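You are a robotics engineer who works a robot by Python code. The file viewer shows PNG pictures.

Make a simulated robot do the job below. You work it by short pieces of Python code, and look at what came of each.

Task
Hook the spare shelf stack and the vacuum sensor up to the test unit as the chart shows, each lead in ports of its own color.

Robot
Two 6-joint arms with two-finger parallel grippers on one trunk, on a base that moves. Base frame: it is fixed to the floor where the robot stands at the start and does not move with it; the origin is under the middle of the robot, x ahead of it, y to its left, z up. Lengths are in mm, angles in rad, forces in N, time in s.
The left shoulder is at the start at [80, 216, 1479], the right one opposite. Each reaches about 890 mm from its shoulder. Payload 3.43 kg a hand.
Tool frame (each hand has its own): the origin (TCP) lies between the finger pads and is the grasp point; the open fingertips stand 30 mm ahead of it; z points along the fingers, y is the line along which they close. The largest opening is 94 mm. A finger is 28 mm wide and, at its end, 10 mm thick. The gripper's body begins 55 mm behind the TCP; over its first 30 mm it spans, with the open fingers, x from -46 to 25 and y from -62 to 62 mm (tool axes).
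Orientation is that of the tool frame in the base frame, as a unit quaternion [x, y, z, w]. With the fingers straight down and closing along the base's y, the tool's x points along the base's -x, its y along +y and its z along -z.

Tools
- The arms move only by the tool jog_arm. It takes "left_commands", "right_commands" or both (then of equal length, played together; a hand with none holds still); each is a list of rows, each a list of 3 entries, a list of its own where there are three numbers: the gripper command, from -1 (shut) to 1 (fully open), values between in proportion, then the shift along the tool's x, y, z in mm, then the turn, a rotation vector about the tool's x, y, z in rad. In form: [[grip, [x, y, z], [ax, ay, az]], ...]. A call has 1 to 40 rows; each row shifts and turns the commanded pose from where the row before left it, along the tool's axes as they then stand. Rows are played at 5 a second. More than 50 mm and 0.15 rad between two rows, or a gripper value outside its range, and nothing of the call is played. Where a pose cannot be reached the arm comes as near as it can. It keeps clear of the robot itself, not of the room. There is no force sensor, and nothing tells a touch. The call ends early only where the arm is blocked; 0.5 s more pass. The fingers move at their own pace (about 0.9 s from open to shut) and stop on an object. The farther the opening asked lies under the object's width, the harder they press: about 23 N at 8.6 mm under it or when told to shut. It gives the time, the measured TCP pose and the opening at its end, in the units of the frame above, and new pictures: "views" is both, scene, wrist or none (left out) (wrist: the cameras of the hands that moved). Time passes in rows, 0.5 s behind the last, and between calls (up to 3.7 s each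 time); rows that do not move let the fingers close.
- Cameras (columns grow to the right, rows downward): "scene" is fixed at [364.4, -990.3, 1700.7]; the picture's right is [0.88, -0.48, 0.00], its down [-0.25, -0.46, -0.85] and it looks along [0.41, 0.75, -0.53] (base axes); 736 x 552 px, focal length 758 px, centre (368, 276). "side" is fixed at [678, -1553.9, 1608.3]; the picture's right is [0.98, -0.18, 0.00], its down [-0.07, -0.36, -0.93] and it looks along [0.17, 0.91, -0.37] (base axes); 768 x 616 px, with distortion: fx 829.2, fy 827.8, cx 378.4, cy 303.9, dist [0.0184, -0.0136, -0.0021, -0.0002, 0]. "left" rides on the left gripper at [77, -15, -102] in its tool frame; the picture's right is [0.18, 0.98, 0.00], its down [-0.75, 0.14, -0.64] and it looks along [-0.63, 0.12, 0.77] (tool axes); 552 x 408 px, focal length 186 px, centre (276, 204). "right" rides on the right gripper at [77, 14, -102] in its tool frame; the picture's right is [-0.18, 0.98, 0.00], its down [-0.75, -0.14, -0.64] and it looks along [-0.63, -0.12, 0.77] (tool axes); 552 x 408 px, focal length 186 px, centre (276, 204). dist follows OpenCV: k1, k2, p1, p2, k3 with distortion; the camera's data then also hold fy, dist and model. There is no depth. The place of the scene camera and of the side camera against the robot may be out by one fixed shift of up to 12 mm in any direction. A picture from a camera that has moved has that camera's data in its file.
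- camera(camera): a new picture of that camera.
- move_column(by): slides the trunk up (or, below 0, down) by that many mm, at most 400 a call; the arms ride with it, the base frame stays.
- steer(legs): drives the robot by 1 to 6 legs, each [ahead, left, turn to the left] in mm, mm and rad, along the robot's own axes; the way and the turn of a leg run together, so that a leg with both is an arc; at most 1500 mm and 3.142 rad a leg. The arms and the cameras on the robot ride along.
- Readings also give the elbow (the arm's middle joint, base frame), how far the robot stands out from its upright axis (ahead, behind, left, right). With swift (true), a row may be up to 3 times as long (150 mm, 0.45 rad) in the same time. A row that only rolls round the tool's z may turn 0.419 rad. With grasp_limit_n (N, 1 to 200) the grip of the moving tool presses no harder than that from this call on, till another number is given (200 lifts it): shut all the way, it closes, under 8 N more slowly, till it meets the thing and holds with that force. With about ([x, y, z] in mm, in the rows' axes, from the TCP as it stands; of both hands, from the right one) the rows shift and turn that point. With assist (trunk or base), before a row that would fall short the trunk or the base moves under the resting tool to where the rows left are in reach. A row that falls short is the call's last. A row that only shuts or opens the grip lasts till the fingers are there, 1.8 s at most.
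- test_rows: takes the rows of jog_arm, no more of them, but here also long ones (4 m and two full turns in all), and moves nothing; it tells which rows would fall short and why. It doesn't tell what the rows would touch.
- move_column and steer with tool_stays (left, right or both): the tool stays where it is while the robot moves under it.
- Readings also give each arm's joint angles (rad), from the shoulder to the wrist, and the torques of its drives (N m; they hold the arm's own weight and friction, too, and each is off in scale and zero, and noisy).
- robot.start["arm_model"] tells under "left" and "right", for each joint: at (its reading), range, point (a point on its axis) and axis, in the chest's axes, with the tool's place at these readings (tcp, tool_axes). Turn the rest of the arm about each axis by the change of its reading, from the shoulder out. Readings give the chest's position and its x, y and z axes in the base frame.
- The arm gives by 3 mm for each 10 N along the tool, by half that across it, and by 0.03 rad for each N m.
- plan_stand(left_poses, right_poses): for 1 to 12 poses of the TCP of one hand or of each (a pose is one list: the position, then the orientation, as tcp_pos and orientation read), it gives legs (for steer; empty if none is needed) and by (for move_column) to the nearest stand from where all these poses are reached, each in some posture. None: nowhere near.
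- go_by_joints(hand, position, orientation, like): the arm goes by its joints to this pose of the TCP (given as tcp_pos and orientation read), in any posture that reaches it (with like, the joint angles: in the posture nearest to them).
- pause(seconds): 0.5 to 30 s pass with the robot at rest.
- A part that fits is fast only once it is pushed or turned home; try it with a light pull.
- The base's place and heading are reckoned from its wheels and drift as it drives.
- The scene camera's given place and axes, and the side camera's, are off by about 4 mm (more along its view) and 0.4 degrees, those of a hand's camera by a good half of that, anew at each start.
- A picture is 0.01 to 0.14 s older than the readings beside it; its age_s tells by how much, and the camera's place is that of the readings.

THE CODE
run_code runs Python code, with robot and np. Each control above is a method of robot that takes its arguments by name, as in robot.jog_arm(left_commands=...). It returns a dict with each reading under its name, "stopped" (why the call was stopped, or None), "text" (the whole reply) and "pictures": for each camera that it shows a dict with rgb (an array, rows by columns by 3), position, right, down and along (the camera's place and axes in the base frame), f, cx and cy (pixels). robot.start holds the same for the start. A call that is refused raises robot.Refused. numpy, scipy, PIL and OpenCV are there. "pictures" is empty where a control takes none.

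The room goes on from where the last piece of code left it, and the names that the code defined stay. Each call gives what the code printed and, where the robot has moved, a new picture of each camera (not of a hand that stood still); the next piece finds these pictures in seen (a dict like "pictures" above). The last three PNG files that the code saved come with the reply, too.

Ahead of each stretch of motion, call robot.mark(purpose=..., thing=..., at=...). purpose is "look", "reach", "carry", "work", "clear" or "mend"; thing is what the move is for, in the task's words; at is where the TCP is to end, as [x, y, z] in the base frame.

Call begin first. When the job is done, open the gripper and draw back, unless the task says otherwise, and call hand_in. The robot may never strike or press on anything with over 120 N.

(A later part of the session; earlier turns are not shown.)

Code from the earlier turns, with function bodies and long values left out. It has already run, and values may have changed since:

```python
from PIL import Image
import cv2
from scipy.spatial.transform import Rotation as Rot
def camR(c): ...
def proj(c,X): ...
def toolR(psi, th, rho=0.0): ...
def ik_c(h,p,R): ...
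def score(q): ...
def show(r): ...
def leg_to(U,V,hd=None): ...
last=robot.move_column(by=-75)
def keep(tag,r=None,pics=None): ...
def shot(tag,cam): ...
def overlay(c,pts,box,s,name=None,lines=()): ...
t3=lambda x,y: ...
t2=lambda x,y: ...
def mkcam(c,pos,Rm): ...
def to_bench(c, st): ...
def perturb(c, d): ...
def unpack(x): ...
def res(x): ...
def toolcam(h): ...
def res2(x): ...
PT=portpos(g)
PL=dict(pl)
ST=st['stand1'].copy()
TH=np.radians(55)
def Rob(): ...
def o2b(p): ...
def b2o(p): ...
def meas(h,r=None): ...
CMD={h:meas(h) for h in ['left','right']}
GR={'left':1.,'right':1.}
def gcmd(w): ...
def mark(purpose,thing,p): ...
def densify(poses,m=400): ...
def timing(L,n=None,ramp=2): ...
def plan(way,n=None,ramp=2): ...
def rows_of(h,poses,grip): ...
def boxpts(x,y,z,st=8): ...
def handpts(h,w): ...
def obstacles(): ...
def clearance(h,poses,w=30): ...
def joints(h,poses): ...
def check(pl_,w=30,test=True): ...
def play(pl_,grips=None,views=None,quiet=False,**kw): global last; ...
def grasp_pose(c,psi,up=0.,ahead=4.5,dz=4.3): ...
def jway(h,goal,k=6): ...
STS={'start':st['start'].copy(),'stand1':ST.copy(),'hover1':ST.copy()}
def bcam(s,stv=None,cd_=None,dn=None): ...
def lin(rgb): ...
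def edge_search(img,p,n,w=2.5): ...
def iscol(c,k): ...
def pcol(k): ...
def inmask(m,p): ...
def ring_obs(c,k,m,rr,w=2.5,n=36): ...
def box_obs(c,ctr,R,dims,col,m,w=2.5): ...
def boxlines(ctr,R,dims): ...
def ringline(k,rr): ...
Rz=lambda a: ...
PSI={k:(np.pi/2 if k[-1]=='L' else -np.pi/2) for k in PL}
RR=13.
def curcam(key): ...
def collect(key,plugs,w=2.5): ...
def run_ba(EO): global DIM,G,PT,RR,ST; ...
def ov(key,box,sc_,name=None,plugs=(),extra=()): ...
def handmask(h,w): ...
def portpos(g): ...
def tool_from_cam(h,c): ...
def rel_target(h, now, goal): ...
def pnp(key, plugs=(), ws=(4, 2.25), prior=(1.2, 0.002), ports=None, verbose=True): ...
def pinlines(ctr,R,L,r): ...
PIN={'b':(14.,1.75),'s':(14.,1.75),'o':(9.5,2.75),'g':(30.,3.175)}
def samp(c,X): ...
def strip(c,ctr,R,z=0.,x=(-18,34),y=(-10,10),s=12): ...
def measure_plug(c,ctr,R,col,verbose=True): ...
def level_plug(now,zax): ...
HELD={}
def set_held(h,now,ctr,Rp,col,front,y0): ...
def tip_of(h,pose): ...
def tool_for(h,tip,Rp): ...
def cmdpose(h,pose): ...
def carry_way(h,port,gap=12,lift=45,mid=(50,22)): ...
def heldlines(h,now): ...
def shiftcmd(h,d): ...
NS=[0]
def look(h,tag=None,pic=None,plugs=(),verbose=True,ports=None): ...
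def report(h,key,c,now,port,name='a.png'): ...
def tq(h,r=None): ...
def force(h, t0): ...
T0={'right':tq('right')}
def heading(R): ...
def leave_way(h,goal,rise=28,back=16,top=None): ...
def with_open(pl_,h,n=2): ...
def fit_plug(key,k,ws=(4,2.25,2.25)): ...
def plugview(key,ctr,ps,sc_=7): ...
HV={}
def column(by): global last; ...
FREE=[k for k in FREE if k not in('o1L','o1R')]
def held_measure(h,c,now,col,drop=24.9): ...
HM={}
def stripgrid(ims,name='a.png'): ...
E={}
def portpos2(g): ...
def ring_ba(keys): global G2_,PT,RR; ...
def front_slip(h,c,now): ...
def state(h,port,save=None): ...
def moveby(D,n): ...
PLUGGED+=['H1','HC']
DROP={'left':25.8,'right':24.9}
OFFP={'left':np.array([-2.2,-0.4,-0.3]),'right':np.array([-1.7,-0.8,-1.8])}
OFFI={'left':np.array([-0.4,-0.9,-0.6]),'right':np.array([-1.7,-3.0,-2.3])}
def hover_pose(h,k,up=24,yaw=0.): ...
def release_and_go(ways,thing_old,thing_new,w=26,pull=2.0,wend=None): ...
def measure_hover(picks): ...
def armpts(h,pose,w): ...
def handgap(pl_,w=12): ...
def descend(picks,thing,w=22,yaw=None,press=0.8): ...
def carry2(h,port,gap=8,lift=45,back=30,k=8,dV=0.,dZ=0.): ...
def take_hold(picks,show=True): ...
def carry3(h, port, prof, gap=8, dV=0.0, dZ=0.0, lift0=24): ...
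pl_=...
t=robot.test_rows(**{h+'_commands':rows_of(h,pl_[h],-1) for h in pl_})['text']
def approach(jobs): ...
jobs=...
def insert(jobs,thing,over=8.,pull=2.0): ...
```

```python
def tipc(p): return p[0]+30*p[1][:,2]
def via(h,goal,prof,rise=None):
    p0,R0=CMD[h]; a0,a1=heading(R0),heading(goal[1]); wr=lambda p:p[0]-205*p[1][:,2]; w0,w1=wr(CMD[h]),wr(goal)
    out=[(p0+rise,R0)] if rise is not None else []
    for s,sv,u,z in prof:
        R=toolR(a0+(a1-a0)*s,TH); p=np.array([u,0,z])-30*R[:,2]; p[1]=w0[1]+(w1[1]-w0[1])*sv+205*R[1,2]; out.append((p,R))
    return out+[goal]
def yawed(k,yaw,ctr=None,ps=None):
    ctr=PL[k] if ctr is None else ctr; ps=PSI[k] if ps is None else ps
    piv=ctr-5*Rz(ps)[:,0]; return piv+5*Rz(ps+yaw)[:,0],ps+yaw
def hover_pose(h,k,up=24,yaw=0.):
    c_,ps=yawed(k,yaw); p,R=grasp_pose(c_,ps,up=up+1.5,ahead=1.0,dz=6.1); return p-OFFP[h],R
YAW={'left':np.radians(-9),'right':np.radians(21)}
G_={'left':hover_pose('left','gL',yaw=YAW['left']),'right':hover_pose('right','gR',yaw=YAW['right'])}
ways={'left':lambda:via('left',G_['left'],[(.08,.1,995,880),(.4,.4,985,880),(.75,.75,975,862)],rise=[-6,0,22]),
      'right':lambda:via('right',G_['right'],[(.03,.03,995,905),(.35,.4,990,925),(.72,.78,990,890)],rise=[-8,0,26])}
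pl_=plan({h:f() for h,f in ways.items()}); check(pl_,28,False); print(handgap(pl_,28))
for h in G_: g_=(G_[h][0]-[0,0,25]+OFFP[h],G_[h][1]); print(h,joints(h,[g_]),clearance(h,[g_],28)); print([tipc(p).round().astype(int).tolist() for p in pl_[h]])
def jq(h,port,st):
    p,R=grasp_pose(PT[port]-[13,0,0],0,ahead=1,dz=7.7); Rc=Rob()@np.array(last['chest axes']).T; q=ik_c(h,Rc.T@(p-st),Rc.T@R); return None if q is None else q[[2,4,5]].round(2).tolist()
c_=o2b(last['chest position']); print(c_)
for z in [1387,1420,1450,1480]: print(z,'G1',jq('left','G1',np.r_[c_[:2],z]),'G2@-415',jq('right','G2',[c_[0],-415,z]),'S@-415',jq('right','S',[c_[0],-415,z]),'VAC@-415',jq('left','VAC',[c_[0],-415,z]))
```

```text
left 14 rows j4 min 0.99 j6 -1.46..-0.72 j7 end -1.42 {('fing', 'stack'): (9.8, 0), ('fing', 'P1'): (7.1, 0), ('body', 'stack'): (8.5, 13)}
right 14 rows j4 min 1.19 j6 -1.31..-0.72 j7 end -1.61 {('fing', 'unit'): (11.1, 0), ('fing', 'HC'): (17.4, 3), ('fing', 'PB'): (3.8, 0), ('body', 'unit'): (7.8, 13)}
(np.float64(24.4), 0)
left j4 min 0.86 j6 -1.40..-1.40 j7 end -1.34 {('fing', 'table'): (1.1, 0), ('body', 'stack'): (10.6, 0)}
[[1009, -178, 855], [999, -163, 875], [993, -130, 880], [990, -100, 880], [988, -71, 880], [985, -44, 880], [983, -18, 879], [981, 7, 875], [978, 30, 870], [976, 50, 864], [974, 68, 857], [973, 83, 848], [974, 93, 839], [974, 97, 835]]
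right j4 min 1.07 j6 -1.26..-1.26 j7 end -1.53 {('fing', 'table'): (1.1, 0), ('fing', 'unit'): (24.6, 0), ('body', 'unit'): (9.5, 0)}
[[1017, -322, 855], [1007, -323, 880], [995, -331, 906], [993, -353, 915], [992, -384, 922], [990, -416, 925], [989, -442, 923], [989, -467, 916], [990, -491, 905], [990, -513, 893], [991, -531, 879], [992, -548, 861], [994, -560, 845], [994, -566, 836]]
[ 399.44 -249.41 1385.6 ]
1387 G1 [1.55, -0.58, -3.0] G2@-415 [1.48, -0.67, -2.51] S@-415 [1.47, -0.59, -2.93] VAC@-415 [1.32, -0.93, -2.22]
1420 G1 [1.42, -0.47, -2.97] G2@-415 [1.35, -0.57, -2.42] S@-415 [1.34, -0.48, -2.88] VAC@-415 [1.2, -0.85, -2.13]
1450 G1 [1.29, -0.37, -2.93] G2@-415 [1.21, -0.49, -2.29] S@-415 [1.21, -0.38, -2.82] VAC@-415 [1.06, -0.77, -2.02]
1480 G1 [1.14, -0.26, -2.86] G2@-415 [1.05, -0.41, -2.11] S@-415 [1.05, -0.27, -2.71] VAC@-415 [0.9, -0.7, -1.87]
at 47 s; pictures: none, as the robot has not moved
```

```python
release_and_go(ways,'blue probe lead','green ground lead, both plugs',w=24,wend=30)
measure_hover({'left':'gL','right':'gR'})
def fixedview(name='b.png',cam='side',z=802,U0=600,U1=1080,V0=-680,V1=240,s=1.4):
    c=dict(curcam(('start',cam))); c['rgb']=robot.camera(camera=cam)['pictures'][cam]['rgb']
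    vv,uu=np.meshgrid(np.arange(V1,V0,-1/s),np.arange(U1,U0,-1/s)); X=np.c_[uu.ravel(),vv.ravel(),np.full(uu.size,z)]
    p=(proj(c,X)-0.5).astype(np.float32).reshape(uu.shape+(2,)); im=cv2.remap(c['rgb'],p[...,0],p[...,1],cv2.INTER_CUBIC)
    for u in range(700,U1,100): cv2.putText(im,str(u),(0,int((U1-u)*s)),0,0.5,(255,255,255),1); cv2.line(im,(0,int((U1-u)*s)),(15,int((U1-u)*s)),(255,255,255))
    for v in range(-600,V1,100): cv2.putText(im,str(v),(int((V1-v)*s),28),0,0.5,(255,255,255),1); cv2.line(im,(int((V1-v)*s),0),(int((V1-v)*s),15),(255,255,255))
    for k in FREE: cv2.circle(im,(int((V1-PL[k][1])*s),int((U1-PL[k][0])*s)),3,(255,0,255),-1)
    if name: Image.fromarray(im).save(name)
    return im
FREE=[k for k in FREE if k not in('b2L','b2R')]
fixedview();
```

```text
left 14 rows j4 min 0.98 j6 -1.45..-0.71 j7 end -1.42 {('fing', 'stack'): (8.7, 0), ('fing', 'P1'): (7.9, 0), ('body', 'stack'): (8.5, 13)}
right 14 rows j4 min 1.18 j6 -1.31..-0.72 j7 end -1.60 {('fing', 'unit'): (10.1, 0), ('fing', 'HC'): (17.5, 3), ('fing', 'PB'): (4.7, 0), ('body', 'unit'): (7.8, 13)}
left t 51.7 tcp [969.67  73.75 853.1 ] err [-1.48  0.64  1.27] rot err mrad [0.02 5.48 3.59] w 32.7 q [-0.15  0.39  0.99 -0.97 -1.46 -1.42] tq [-1.8  12.81  6.07 -1.3  -0.24  0.06] cz 1386.9
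right t 51.7 tcp [ 983.09 -543.89  849.6 ] err [-1.71 -0.7  -3.73] rot err mrad [-4.64 -0.75 -1.27] w 34.9 q [-0.15  0.27  1.17 -0.98 -1.3  -1.59] tq [ 0.52 14.92  6.57 -1.02  0.09  0.13] cz 1386.9
no features
left rings 0 true-cmd [-2.82  0.12  0.37] read-cmd [-1.48  0.64  1.27]
gL n 37 moved [-1.47  1.52  0.  ] dpsi 0.4
right rings 3 true-cmd [-2.23 -2.12 -4.26] read-cmd [-1.71 -0.7  -3.73]
gR n 38 moved [ 0.67 -1.75  0.  ] dpsi -0.1
at 52 s; pictures: scene, right, left, side, a.png, b.png
```

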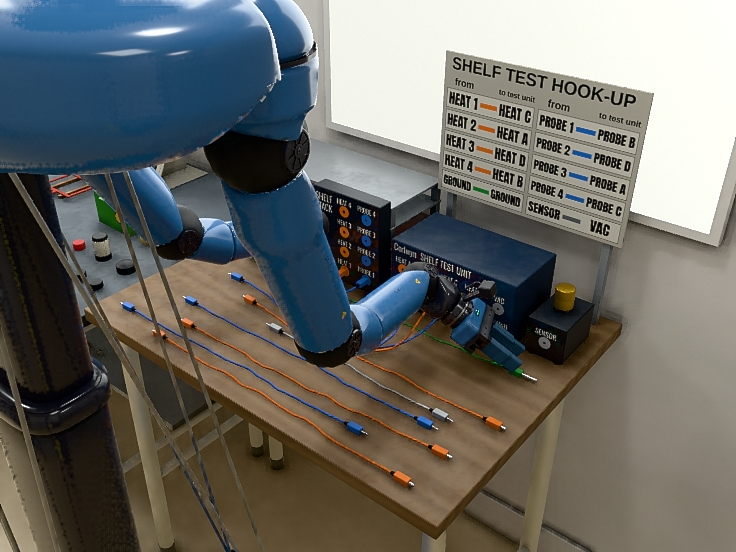

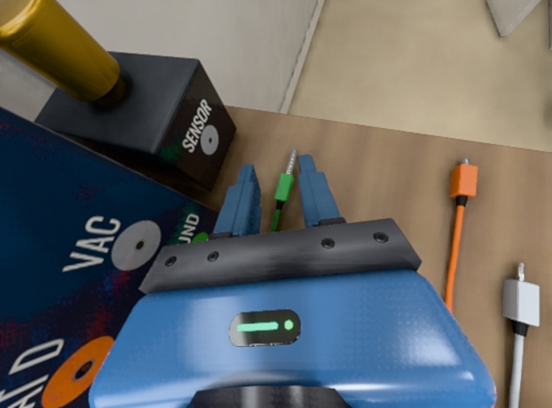

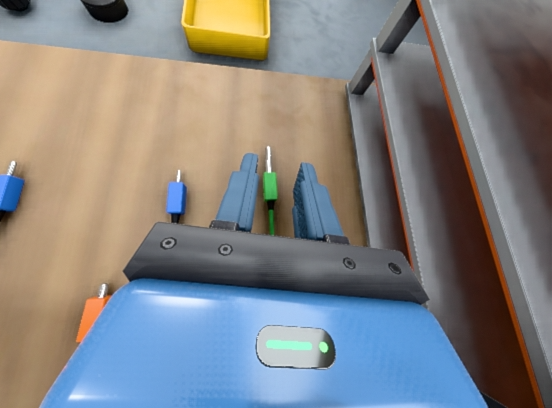

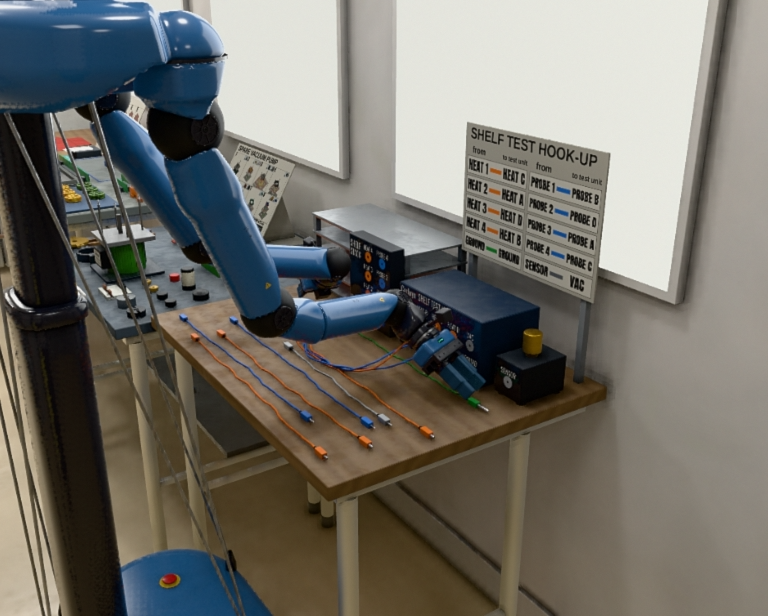

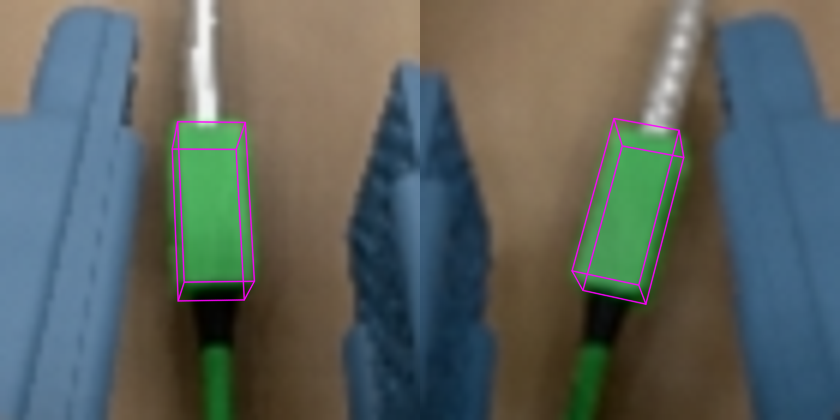

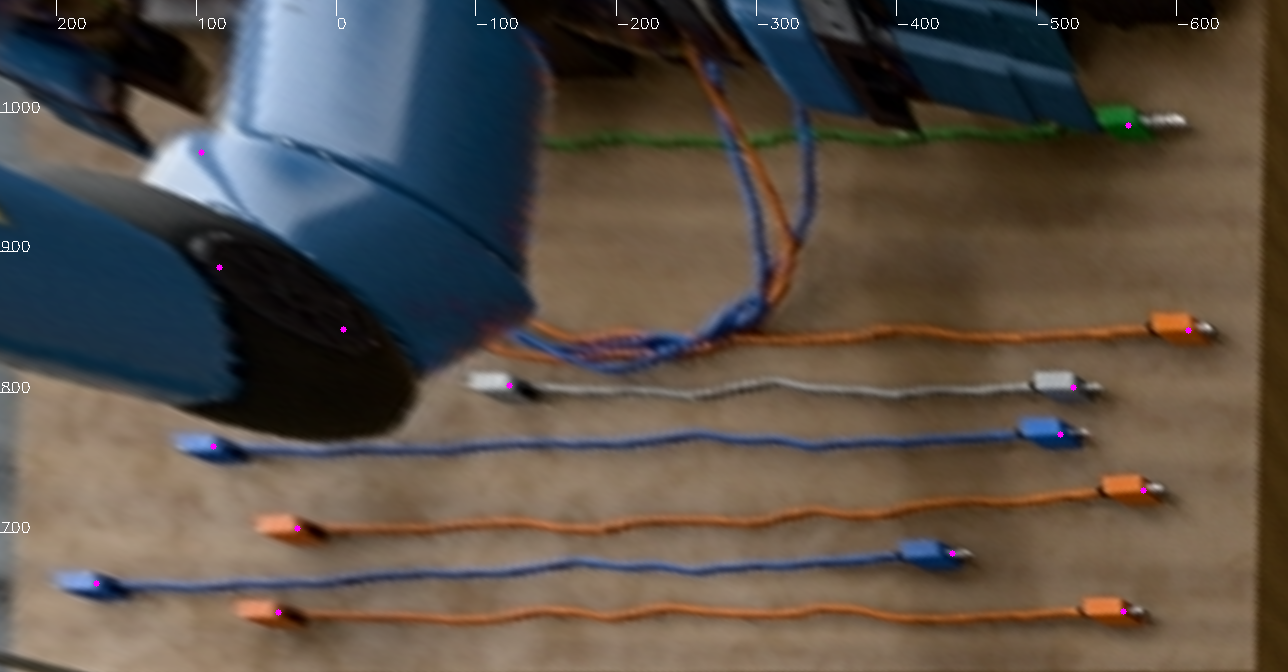

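```python
def descend(picks,thing,w=None,yaw=None,press=0.8,back=12.5):
    TG={}
    for h,k in picks.items():
        key,now,ctr,ps=HV[h]; o,ed=measure_plug(curcam(key),ctr,Rz(ps),k[0],False); fr=ed['front'] if abs(ed['front']-13)<2 else 13.
        c_,p_=yawed(k,(yaw or {}).get(h,0),ctr,ps); goal=grasp_pose(c_,p_,ahead=fr-back,dz=0); goal[0][2]=802.85+DROP[h]-press
        TG[h]=rel_target(h,now,goal); print(h,'front',round(fr,1),'move',TG[h][0]-CMD[h][0])
    mark('reach',thing,TG[h][0]); pl_={}
    for h in TG:
        p0,R0=CMD[h]; p1,R1=TG[h]; dz=p0[2]-p1[2]
        pl_[h]=[(np.r_[p0[:2]+0.7*(p1-p0)[:2],p1[2]+dz*0.65],R1),(p1+[0,0,dz*0.25],R1),(p1+[0,0,1.5],R1),(p1,R1),(p1,R1)]
    check(pl_,w or 26,False); play(pl_,{h:[GR[h] if w is None else gcmd(w)]*4+[-1] for h in TG})
picks={'left':'gL','right':'gR'}
descend(picks,'green ground lead, both plugs',yaw=YAW,back=13.); take_hold(picks,False)
ims=[]
for h in picks:
    now,ctr,Rp,o,ed,key=HM[h]; ims.append(strip(curcam(key),ctr,Rp,x=(-18,50),y=(-12,12),s=10))
im=np.hstack(ims).copy(); im[::5,120::240]=255
for x in range(-15,50,5): cv2.putText(im,str(x),(0,(50-x)*10+4),0,0.4,(255,255,255),1); im[(50-x)*10,::6]=255
Image.fromarray(im).save('a.png')
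```

```text
left front 13.1 move [ -0.8    0.09 -24.8 ]
right front 12.0 move [  0.47   1.43 -22.12]
left 5 rows j4 min 0.84 j6 -1.43..-1.39 j7 end -1.32 {('fing', 'table'): (1.5, 4), ('body', 'stack'): (9.2, 0)}
right 5 rows j4 min 1.07 j6 -1.30..-1.27 j7 end -1.53 {('fing', 'table'): (5.7, 3), ('fing', 'unit'): (22.7, 1), ('body', 'unit'): (7.1, 4)}
left t 53.7 tcp [968.93  74.05 827.9 ] err [-1.42  0.85  0.87] rot err mrad [6.64 3.33 2.03] w 10.8 q [-0.15  0.43  0.84 -0.99 -1.4  -1.32] tq [-1.24 12.82  5.56 -0.88  0.41  0.12] cz 1386.9
right t 53.7 tcp [ 983.71 -542.64  830.4 ] err [-1.56 -0.87 -0.81] rot err mrad [ 4.27 -2.86 -5.36] w 10.8 q [-0.15  0.29  1.07 -0.98 -1.26 -1.52] tq [ 0.62 15.21  5.99 -0.81  0.05  0.09] cz 1386.9
no features
left rings 0 z 829.7 read z 827.9 tilt 55.37 drop 25.8
pin y [-0.7 -0.6 -0.7 -0.7 -0.6 -0.5 -0.4 -0.3 -0.3 -0.3 -0.3 -0.4 -0.5 -0.5 -0.5 -0.3 -0.3 -0.4 -0.5 -0.4 -0.4 -0.5 -0.5 -0.4 -0.4 -0.5] mean -0.46 front 10.20 rear -14.00
right rings 4 z 828.15 read z 830.4 tilt 54.7 drop 25.25
pin y [-5.4 -5.4 -0.3  1.7  0.7  0.6  0.4  0.3  0.1  0.1  0.1  0.1  0.1  0.1  0.  -0.  -0.1 -0.2 -0.2 -0.1 -0.  -0.   0.  -0.  -0.   0. ] mean -0.29 front 16.40 rear -10.00
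at 54 s; pictures: scene, right, left, side, a.png
```

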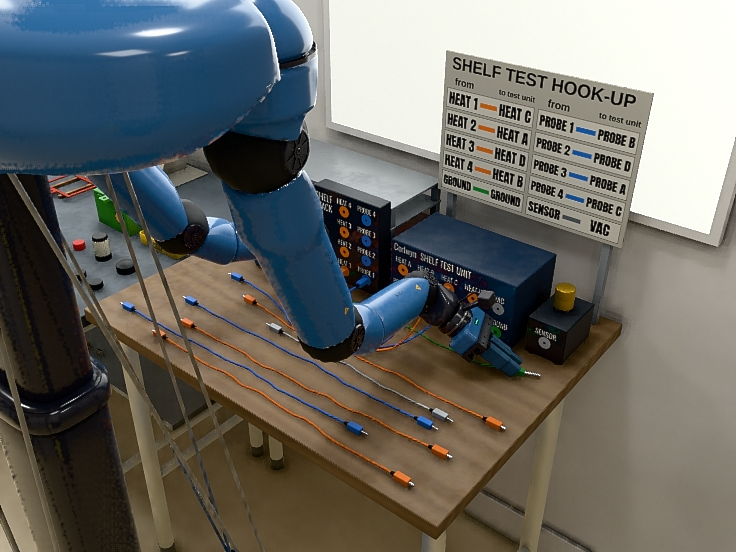

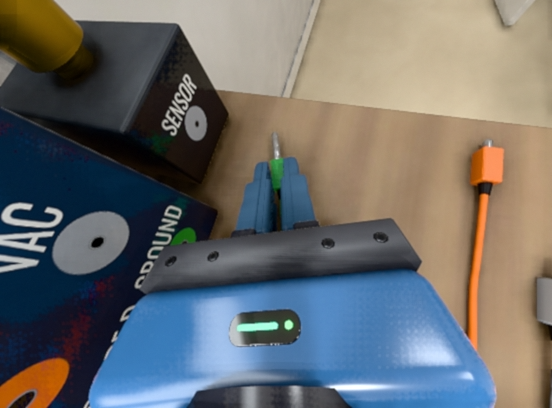

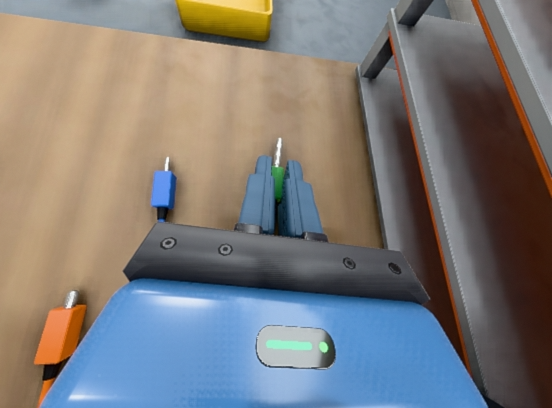

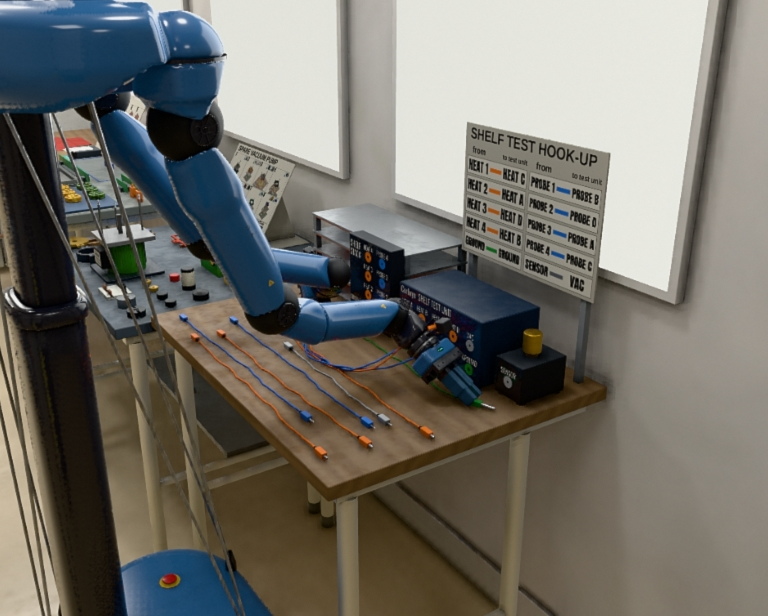

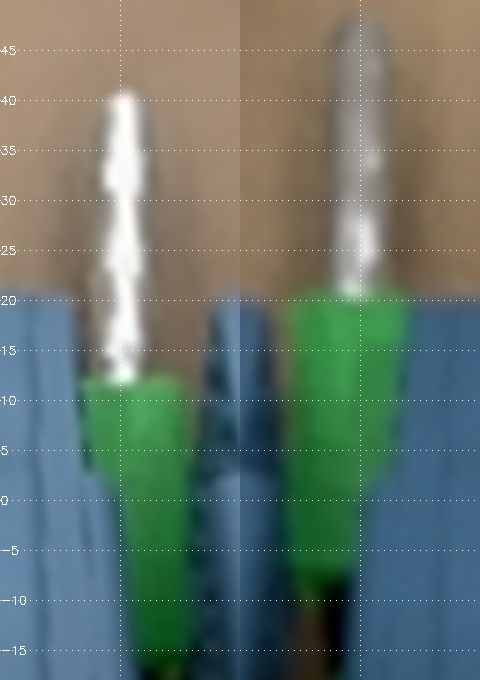

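```python
PIN['g']=(31.,3.175)
def measure_plug(c,ctr,R,col,verbose=True):
    L,r=PIN[col]; ys=np.arange(-5.5,5.51,0.1); out=[]; ed={}
    xs=np.arange(5,22.01,0.1); pr=np.mean([samp(c,ctr+np.c_[xs,0*xs+y,0*xs+5.5]@R.T) for y in [-3.6,3.6]],0)
    v=pr[:,2] if col=='s' else {'b':pr[:,2]-pr[:,0],'o':pr[:,0]-pr[:,2],'g':pr[:,1]-pr[:,0]}[col]
    f=(v-v[-8:].mean())/(v[:15].mean()-v[-8:].mean()); i=np.where((f[:-1]>=.5)&(f[1:]<.5))[0]; ed['front']=fr=xs[i[0]] if len(i) else np.nan
    for x in np.arange((13 if np.isnan(fr) else fr)+4,(13 if np.isnan(fr) else fr)+L-1,1.0):
        pr=samp(c,ctr+np.c_[np.full_like(ys,x),ys,0*ys]@R.T); v=pr[:,2]-0.7*pr[:,0]
        v=v-np.linspace(v[:6].mean(),v[-6:].mean(),len(v)); v=np.maximum(v-0.25*v.max(),0); out.append((x,(v*ys).sum()/v.sum()))
    out=np.array(out)
    if verbose: print('pin y',out[-10:,1].round(1),'front %.2f'%fr)
    return out,ed
d=Rz(heading(CMD['left'][1]))[:,0]
mark('mend','green ground lead, left plug',CMD['left'][0]-4.6*d)
tg=shiftcmd('left',-4.6*d)
play({'left':[CMD['left'],shiftcmd('left',-2.5*d+[0,0,1.2]),tg,tg]},{'left':[gcmd(19),gcmd(19),gcmd(19),-1]})
take_hold(picks,False)
def longstrips(picks):
    ims=[]
    for h in picks:
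        now,ctr,Rp,o,ed,key=HM[h]; ims.append(strip(curcam(key),ctr,Rp,x=(-18,50),y=(-12,12),s=10))
    im=np.hstack(ims).copy(); im[::5,120::240]=255
    for x in range(-15,50,5): cv2.putText(im,str(x),(0,(50-x)*10+4),0,0.4,(255,255,255),1); im[(50-x)*10,::6]=255
    Image.fromarray(im).save('a.png')
longstrips(picks)
```

```text
left t 55.8 tcp [968.85  70.41 828.3 ] err [-0.87  1.77  1.27] rot err mrad [6.64 3.33 2.03] w 10.9 q [-0.16  0.43  0.84 -0.98 -1.41 -1.32] tq [-2.29 12.76  4.96  0.6   0.76  0.15] cz 1386.0
no features
left rings 0 z 828.43 read z 828.3 tilt 55.31 drop 25.8
pin y [-0.1 -0.1 -0.1  0.   0.2  0.1 -0.  -0.1  0.   0.1] front 11.80
right rings 4 z 828.17 read z 830.4 tilt 54.65 drop 25.27
pin y [-0.   0.   0.   0.  -0.  -0.  -0.1 -0.1 -0.1 -0.3] front 17.70
at 56 s; pictures: scene, left, side, a.png
```

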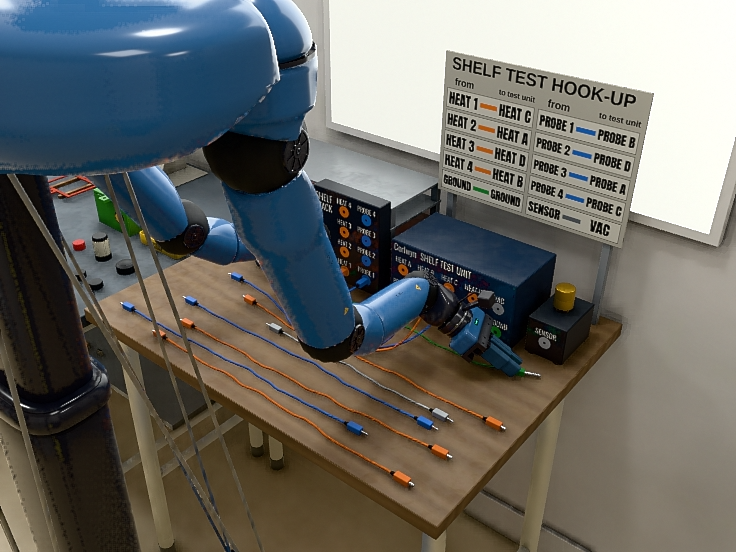

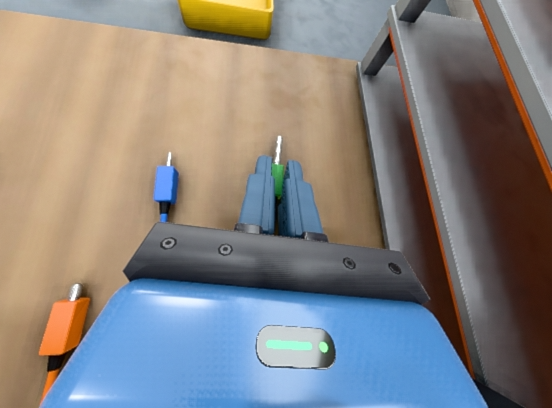

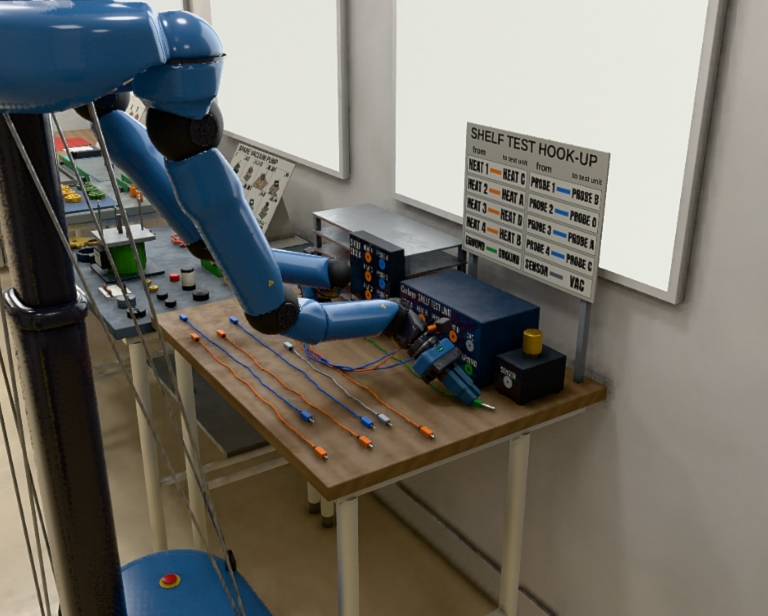

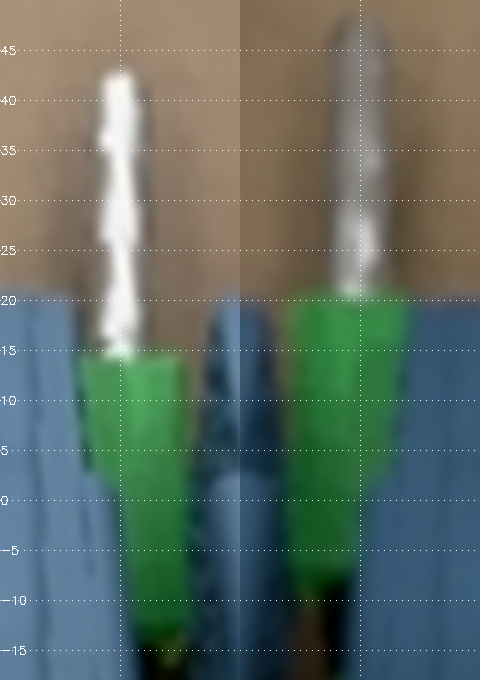

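```python
def tipway(h,pts,off=None):
    off=OFFI[h] if off is None else off
    return [(lambda t:(t[0]-off,t[1]))(tool_for(h,[u,v,z],Rz(np.radians(a)))) for u,v,z,a in pts]
for h in picks: print(h,tip_of(h,CMD[h])[0],np.degrees(heading(CMD[h][1])))
wl=tipway('left',[(975,115,822,80),(985,50,845,55),(995,-20,845,25),(1004,-53,836,7)])
wr=tipway('right',[(1006,-603,824,-66),(1003,-572,842,-50),(1002,-535,844,-33),(1004,-512,840,-22)])
pl_=plan({'left':wl,'right':wr}); check(pl_,11,False)
t=robot.test_rows(**{h+'_commands':rows_of(h,pl_[h],-1) for h in pl_})['text']; print(t)
def column(by,stay=None):
    global last
    z0=last['chest position'][2]; last=robot.move_column(by=float(by),**({'tool_stays':stay} if stay else {}))
    for h in CMD:
        if stay not in (h,'both'): CMD[h]=(CMD[h][0]+[0,0,by],CMD[h][1])
    print('column',round(last['chest position'][2]-z0,1),last['stopped'],{h:(meas(h)[0]-CMD[h][0]).round(1).tolist() for h in CMD})
if 'fall short' not in t:
    mark('carry','green ground lead to GROUND of the shelf stack',pl_['left'][-1][0]); play(pl_)
    column(62,'both')
    pl_=plan({'left':tipway('left',[(*(PT['G1']-[7,0,0]),0)])},n=3); check(pl_,11,False); play(pl_)
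    jobs={'left':'G1'}; approach(jobs)
```

```text
left [978.48 133.89 800.89] 82.16644394060582
right [1013.26 -607.78  806.05] -66.96928675057958
left 13 rows j4 min 0.94 j6 -1.46..-0.65 j7 end -2.66 {('fing', 'table'): (13.9, 0), ('body', 'stack'): (12.6, 0)}
right 13 rows j4 min 1.13 j6 -1.31..-0.80 j7 end -2.36 {('fing', 'table'): (14.9, 0), ('body', 'unit'): (10.0, 0)}
every row is in reach
left t 58.9 tcp [936.42 -59.12 862.3 ] err [-2.51  1.07 -0.1 ] rot err mrad [ 1.79 -1.85  1.18] w 10.8 q [-0.18 -0.15  1.7  -0.39 -0.64 -2.66] tq [-1.22  6.41  7.02 -0.3   1.08  0.06] cz 1386.4
right t 58.9 tcp [ 938.66 -484.35  866.1 ] err [-0.61 -2.25 -1.47] rot err mrad [ 9.98 -1.48  0.2 ] w 10.8 q [-0.12 -0.14  1.71 -0.61 -0.78 -2.35] tq [ 0.61  7.69  7.49 -0.39  0.79  0.07] cz 1386.4
column 59.8 None {'left': [-0.9, 2.3, -1.1], 'right': [-0.3, -0.7, -1.7]}
left 3 rows j4 min 1.42 j6 -0.45..-0.39 j7 end -2.93 {}
left t 61.4 tcp [952.16 -56.79 858.2 ] err [-1.64  1.5  -0.71] rot err mrad [-0.75  1.79  1.17] w 10.8 q [-0.11 -0.07  1.42 -0.19 -0.39 -2.92] tq [-1.29  7.8   6.7  -0.26  1.18  0.14] cz 1446.2
left G1 tip-port [-7.79  1.35 -0.9 ] true-cmd [-1.11  0.31 -1.31] rot [2. 3. 1.] rings ['H2', 'P2', 'H3', 'P3', 'G1', 'PA', 'HA'] own ring residual px [ 0.04 -0.03]
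at 61 s; pictures: scene, right, left, side, b.png
```

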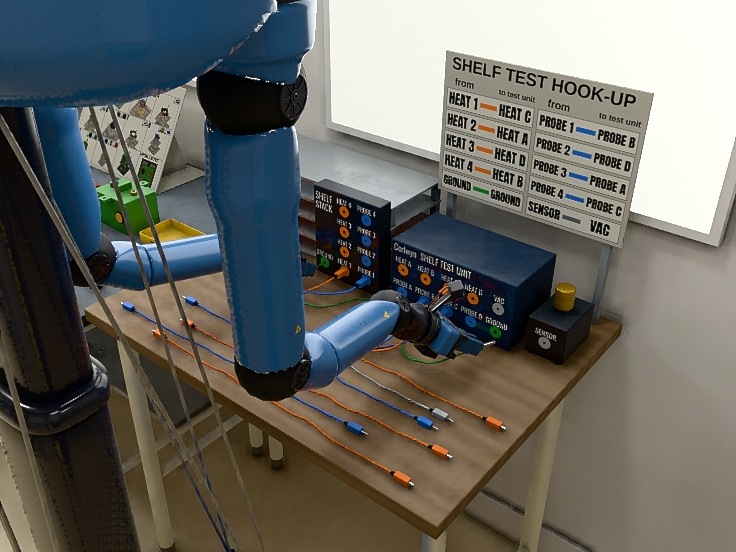

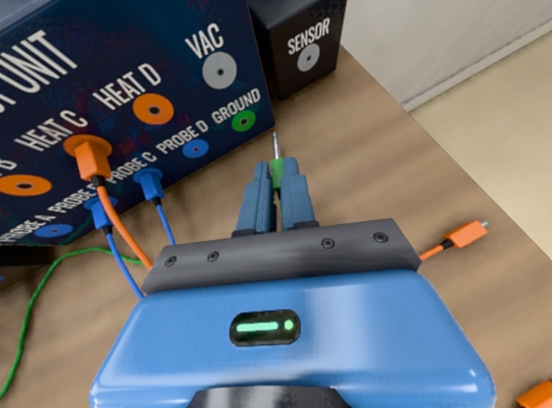

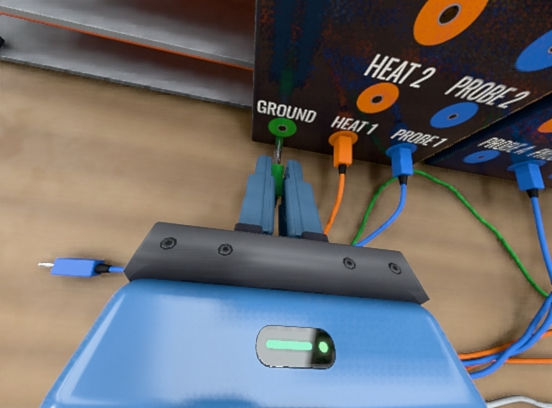

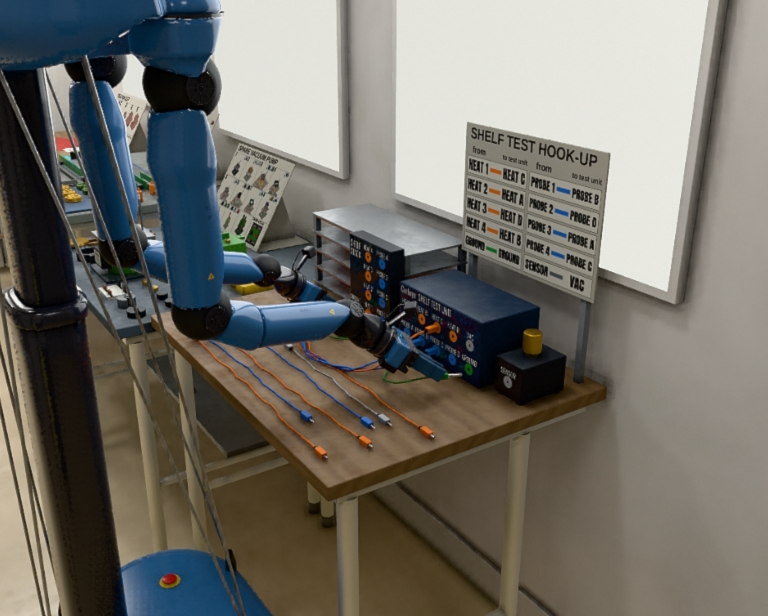

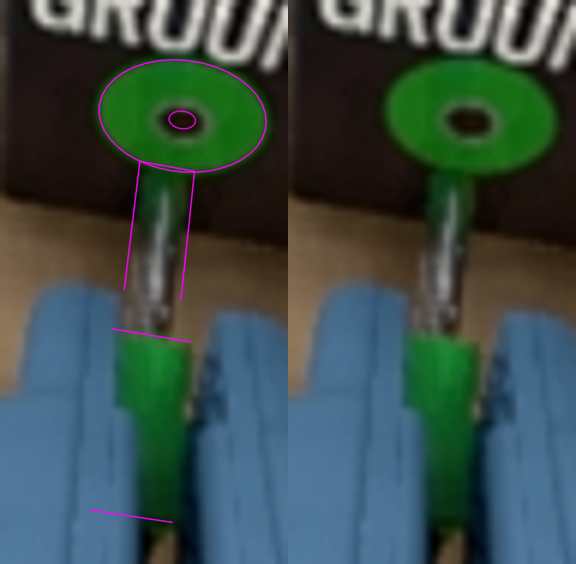

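```python
FREE=[k for k in FREE if k not in('gL','gR')]
ok=insert(jobs,'green ground lead into GROUND of the shelf stack')
```

```text
entered?
  left G1 tip-port [4.54 0.18 0.45]  true-cmd [-2.05  0.48 -0.79]  F [ 2. -0. -1.] rear -12.9
pressed
  left G1 tip-port [31.02  0.38 -0.1 ]  true-cmd [-8.94  0.68 -1.04]  F [10.  0. -1.] rear -13.9
pulled
  left G1 tip-port [31.05  0.32 -0.09]  true-cmd [ 0.98  0.76 -1.24]  F [ 3.  1. -1.] rear -14.0
OK
at 65 s; pictures: scene, left, side, a.png
```

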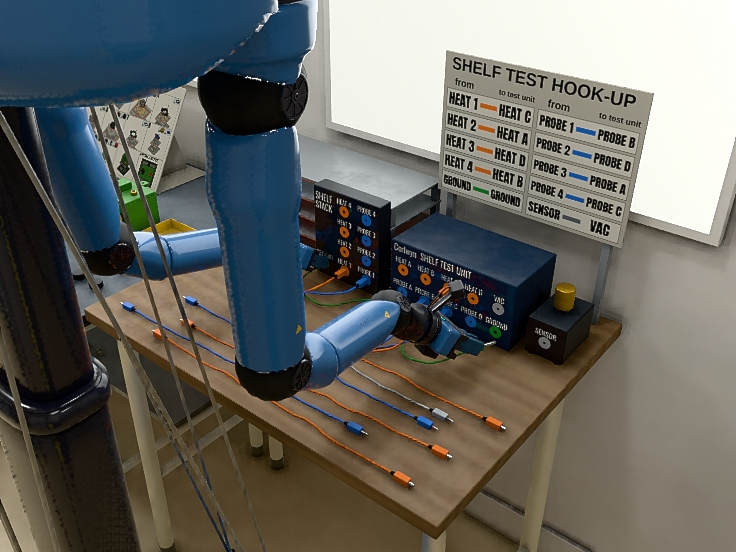

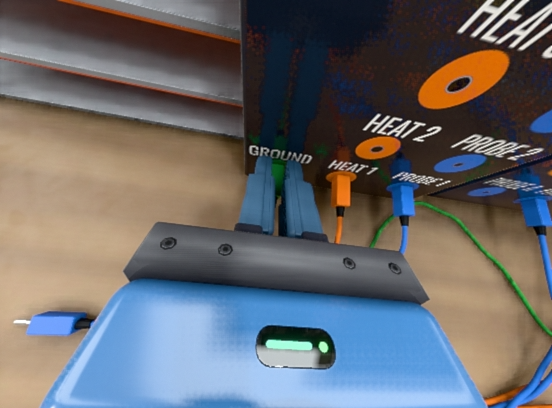

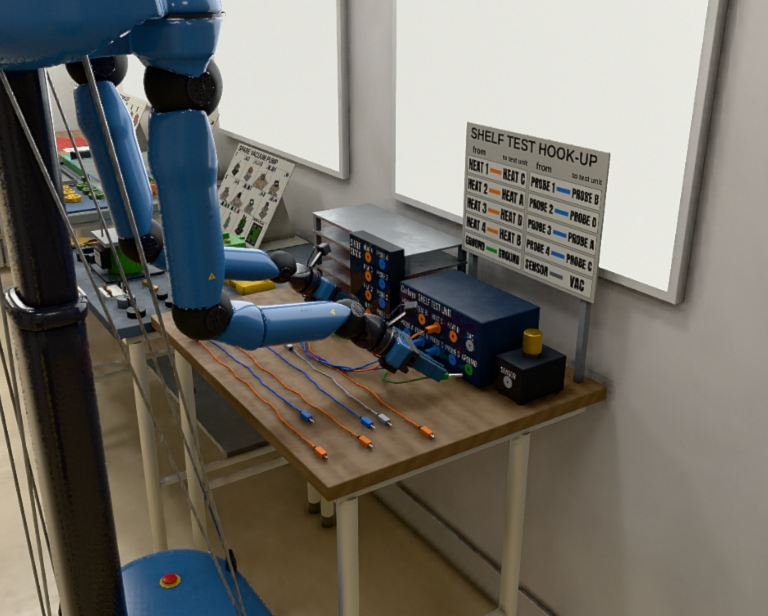

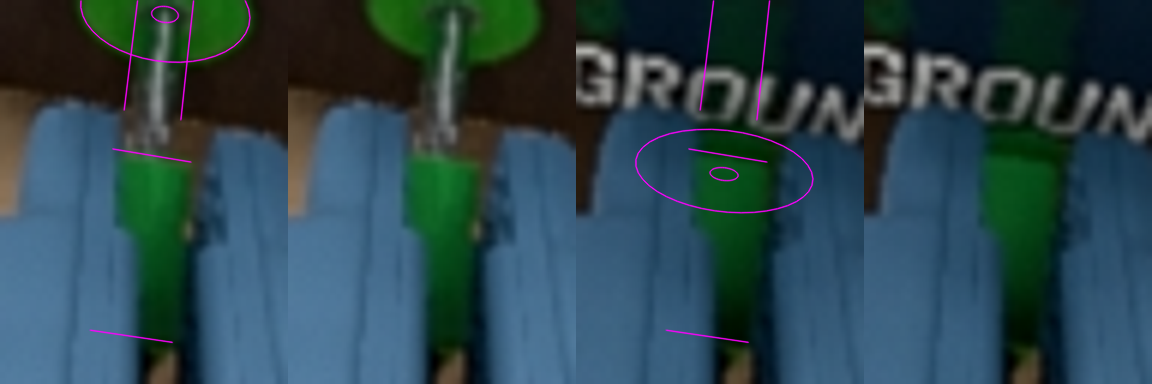

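```python
mark('clear','green ground lead in GROUND of the shelf stack',CMD['left'][0]+[-16,0,28])
play({'left':[shiftcmd('left',[1.0,0,0])]},{'left':gcmd(26)},quiet=True)
def seatstrip(c,k,s=8):
    # top face of a seated plug, unrolled: x from the ring's plane
    return strip(c,PT[k]+[0,0,5.5],np.eye(3),x=(-36,6),y=(-10,10),s=s)
def seats(c,ks,name='a.png',s=10):
    ims=[]
    for k in ks:
        im=seatstrip(c,k,s).copy(); im=np.clip(im*1.5,0,255).astype(np.uint8)
        for x in (0,-27): im[int((6-x)*s),::5]=(255,0,255)
        cv2.putText(im,k,(3,16),0,0.55,(255,255,0),1); ims.append(im)
    im=np.hstack(ims)
    if name: Image.fromarray(im).save(name)
    return im
key,c,now=look('left',verbose=False,ports=[p for p in PT if p not in PLUGGED])
a=seats(c,['G1','H1','P1'],None)
key,c,now=look('right',verbose=False,ports=[p for p in PT if p not in PLUGGED])
Image.fromarray(np.hstack([a,seats(c,['PB','PC','HC'],None)])).save('a.png')
```

```text
at 66 s; pictures: scene, left, side, a.png
```

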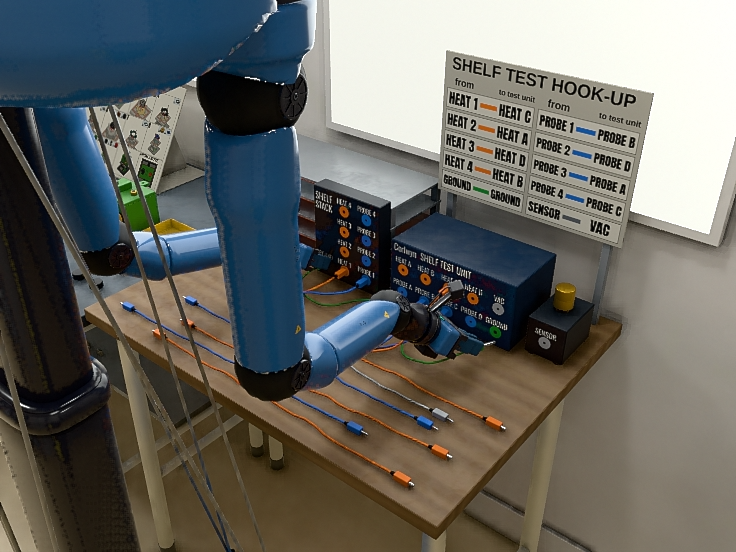

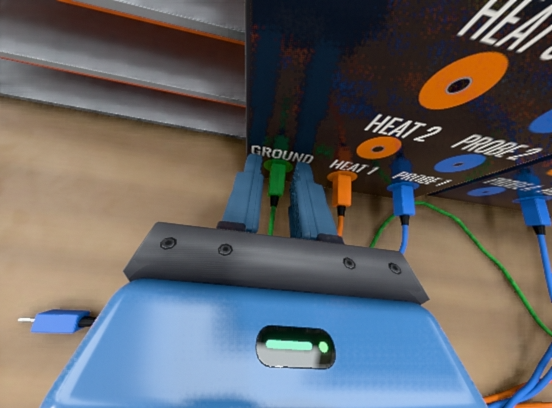

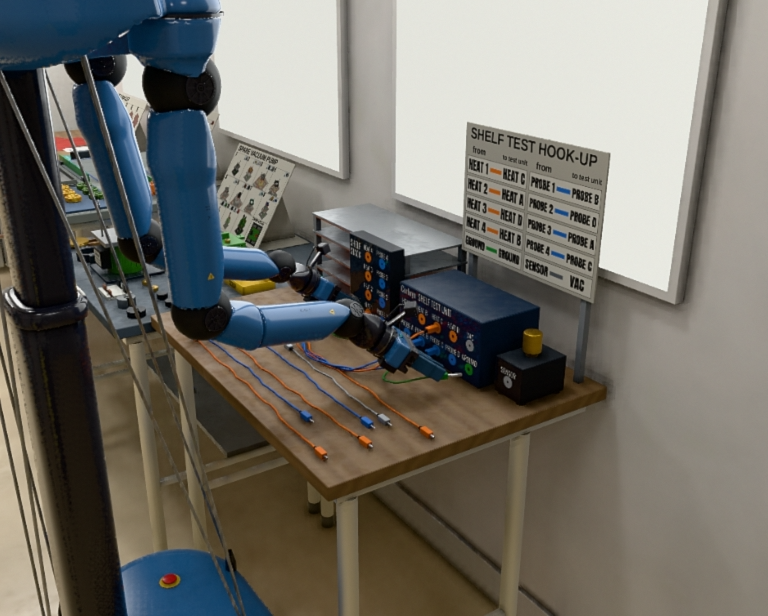

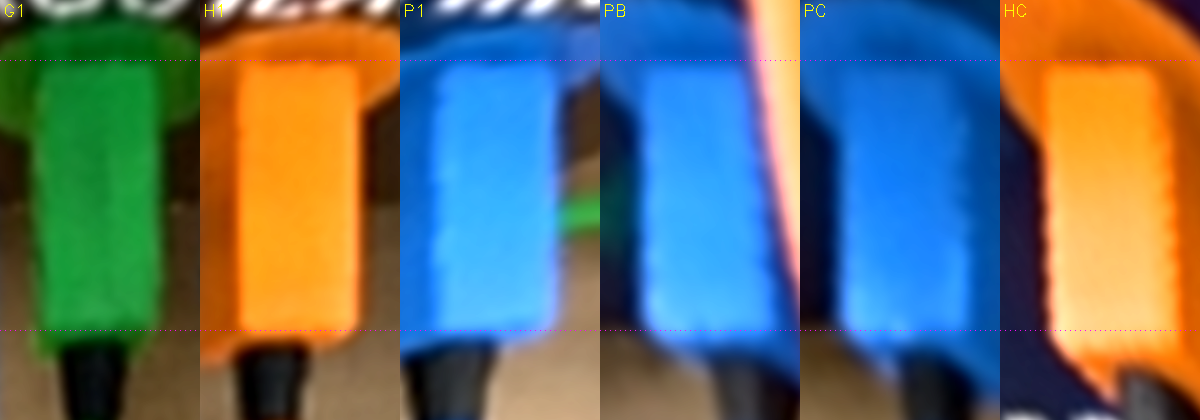

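```python
gl=hover_pose('left','sL',up=45); gl=(gl[0]+[10,160+70,0],gl[1])
pl_=plan({'left':via('left',gl,[(.1,.05,975,875),(.5,.4,890,878)],rise=[-8,0,22])}); check(pl_,26,False); print(handgap(pl_,26))
mark('reach','grey sensor lead, left plug',gl[0]); play(pl_)
def step_base(U,V,stay=None):
    global last
    c=o2b(last['chest position']); d=Rob().T@np.array([U-c[0],V-c[1],0]); a=last['robot x, y, heading'][2]; d=Rz(-a)@d
    before={h:meas(h) for h in CMD}; b0=np.array(last['robot x, y, heading'])
    last=robot.steer(legs=[[float(d[0]),float(d[1]),0.]],**({'tool_stays':stay} if stay else {})); b1=np.array(last['robot x, y, heading'])
    dR=Rz(b1[2]-b0[2])
    for h in CMD:
        if stay not in (h,'both'):
            p=dR@(b2o(CMD[h][0])-np.r_[b0[:2],0])+np.r_[b1[:2],0]; CMD[h]=(o2b(p),dR@CMD[h][1])
    print('base',last['stopped'],o2b(last['chest position']),b1,{h:((meas(h)[0]-CMD[h][0]).round(1).tolist(),(Rot.from_matrix(meas(h)[1]@CMD[h][1].T).as_rotvec()*1000).round(0).tolist()) for h in CMD})
mark('carry','green ground lead to GROUND of the test unit',CMD['right'][0])
step_base(388,-409,'right')
```

```text
left 15 rows j4 min 1.38 j6 -1.60..-0.44 j7 end -1.34 {('fing', 'stack'): (6.8, 0), ('fing', 'G1'): (8.4, 0)}
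(np.float64(236.6), 14)
left t 69.2 tcp [814.65  83.62 872.3 ] err [-2.21  0.83 -0.53] rot err mrad [5.31 2.74 3.81] w 26.0 q [-0.17  0.01  1.38 -0.95 -1.6  -1.33] tq [-1.33  8.3   5.51 -1.33 -0.22  0.05] cz 1445.3
base None [ 388.29 -407.58 1444.3 ] [ 513.2  -230.5     0.41] {'left': ([-4.0, 0.4, -0.2], [2.0, 3.0, 3.0]), 'right': ([-0.6, -0.0, -1.2], [2.0, 2.0, 0.0])}
at 73 s; pictures: scene, left, side
```

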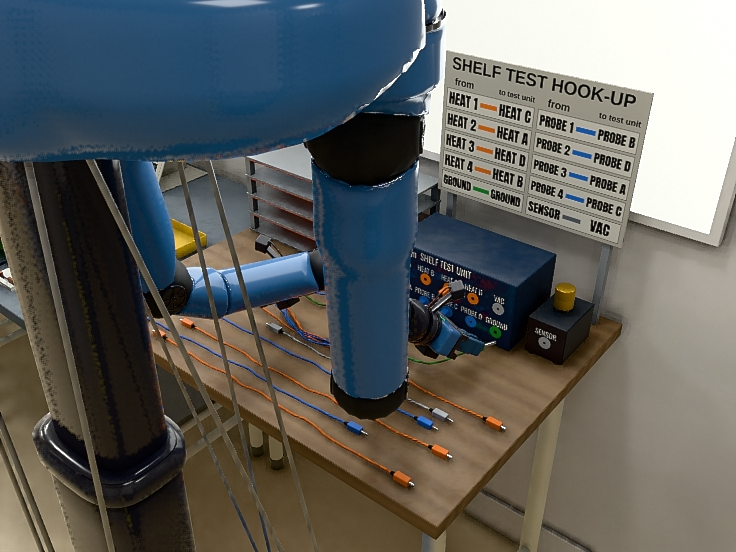

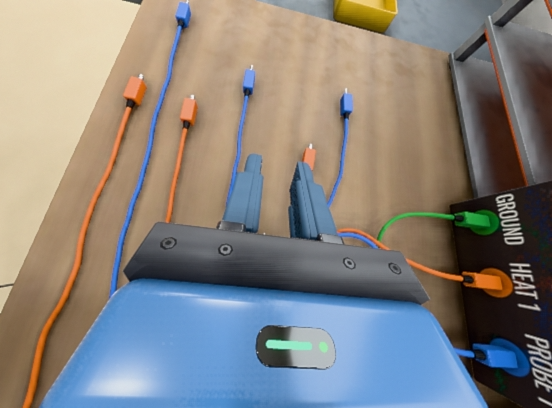

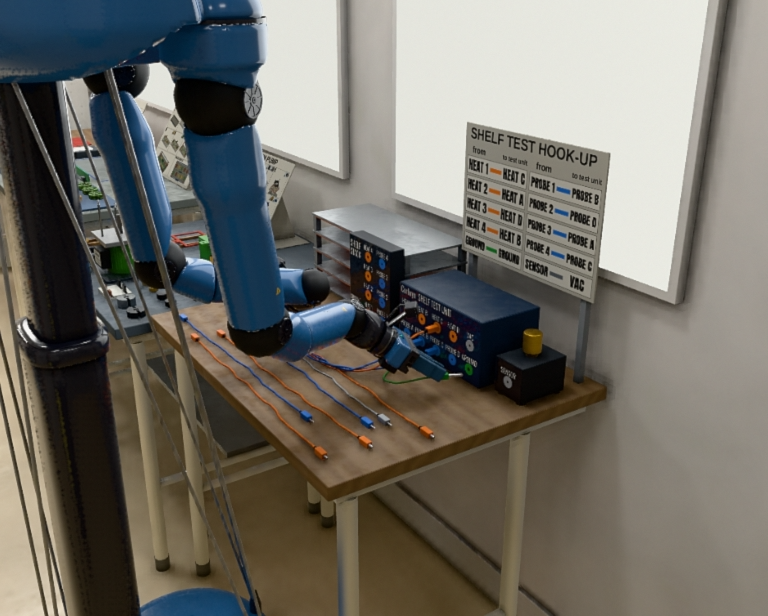

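```python
def set_ST(new):
    global ST
    old={h:(b2o(CMD[h][0]),Rob().T@CMD[h][1]) for h in CMD}; ST=np.array(new,float)
    for h in CMD: CMD[h]=(o2b(old[h][0]),Rob()@old[h][1])
def relocate(h,ws=(8,6,4,2.25),plugs=()):
    NS[0]+=1; tag='s%d'%NS[0]; keep(tag,last,{h:robot.camera(camera=h)['pictures'][h]}); STS[tag]=ST.copy(); key=(tag,h)
    pnp(key,plugs,ws=ws,prior=(8,0.02),ports=[p for p in PT if p not in PLUGGED])
    ct=curcam(key); c0=bcam(shot(*key)); dR=camR(ct).T@camR(c0); a=Rot.from_matrix(dR).as_rotvec(); d=ct['position']-Rz(a[2])@c0['position']
    print('drift',ct['position']-c0['position'],'rot mrad',a*1000)
    return key,a[2],d
def apply_drift(a,d):
    t=Rz(a)@np.r_[ST[:2],0]+d; set_ST([t[0],t[1],ST[2]-a])
key,a,d=relocate('right')
ov(key,(0,0,400,280),3,'a.png');
```

```text
('s49', 'right') dn [ 2.25  0.01 -0.27] [ 3.01 -2.09  1.53]  PA/30[0.0, -0.1] HB/27[-0.1, 0.0] PD/30[0.0, -0.0] HD/35[0.0, -0.0] G2/31[-0.0, -0.0] VAC/36[0.0, 0.0] S/32[-0.1, -0.0]
drift [-1.14 -1.96 -0.09] rot mrad [ 0.77 -3.63 -1.42]
at 73 s; pictures: a.png
```

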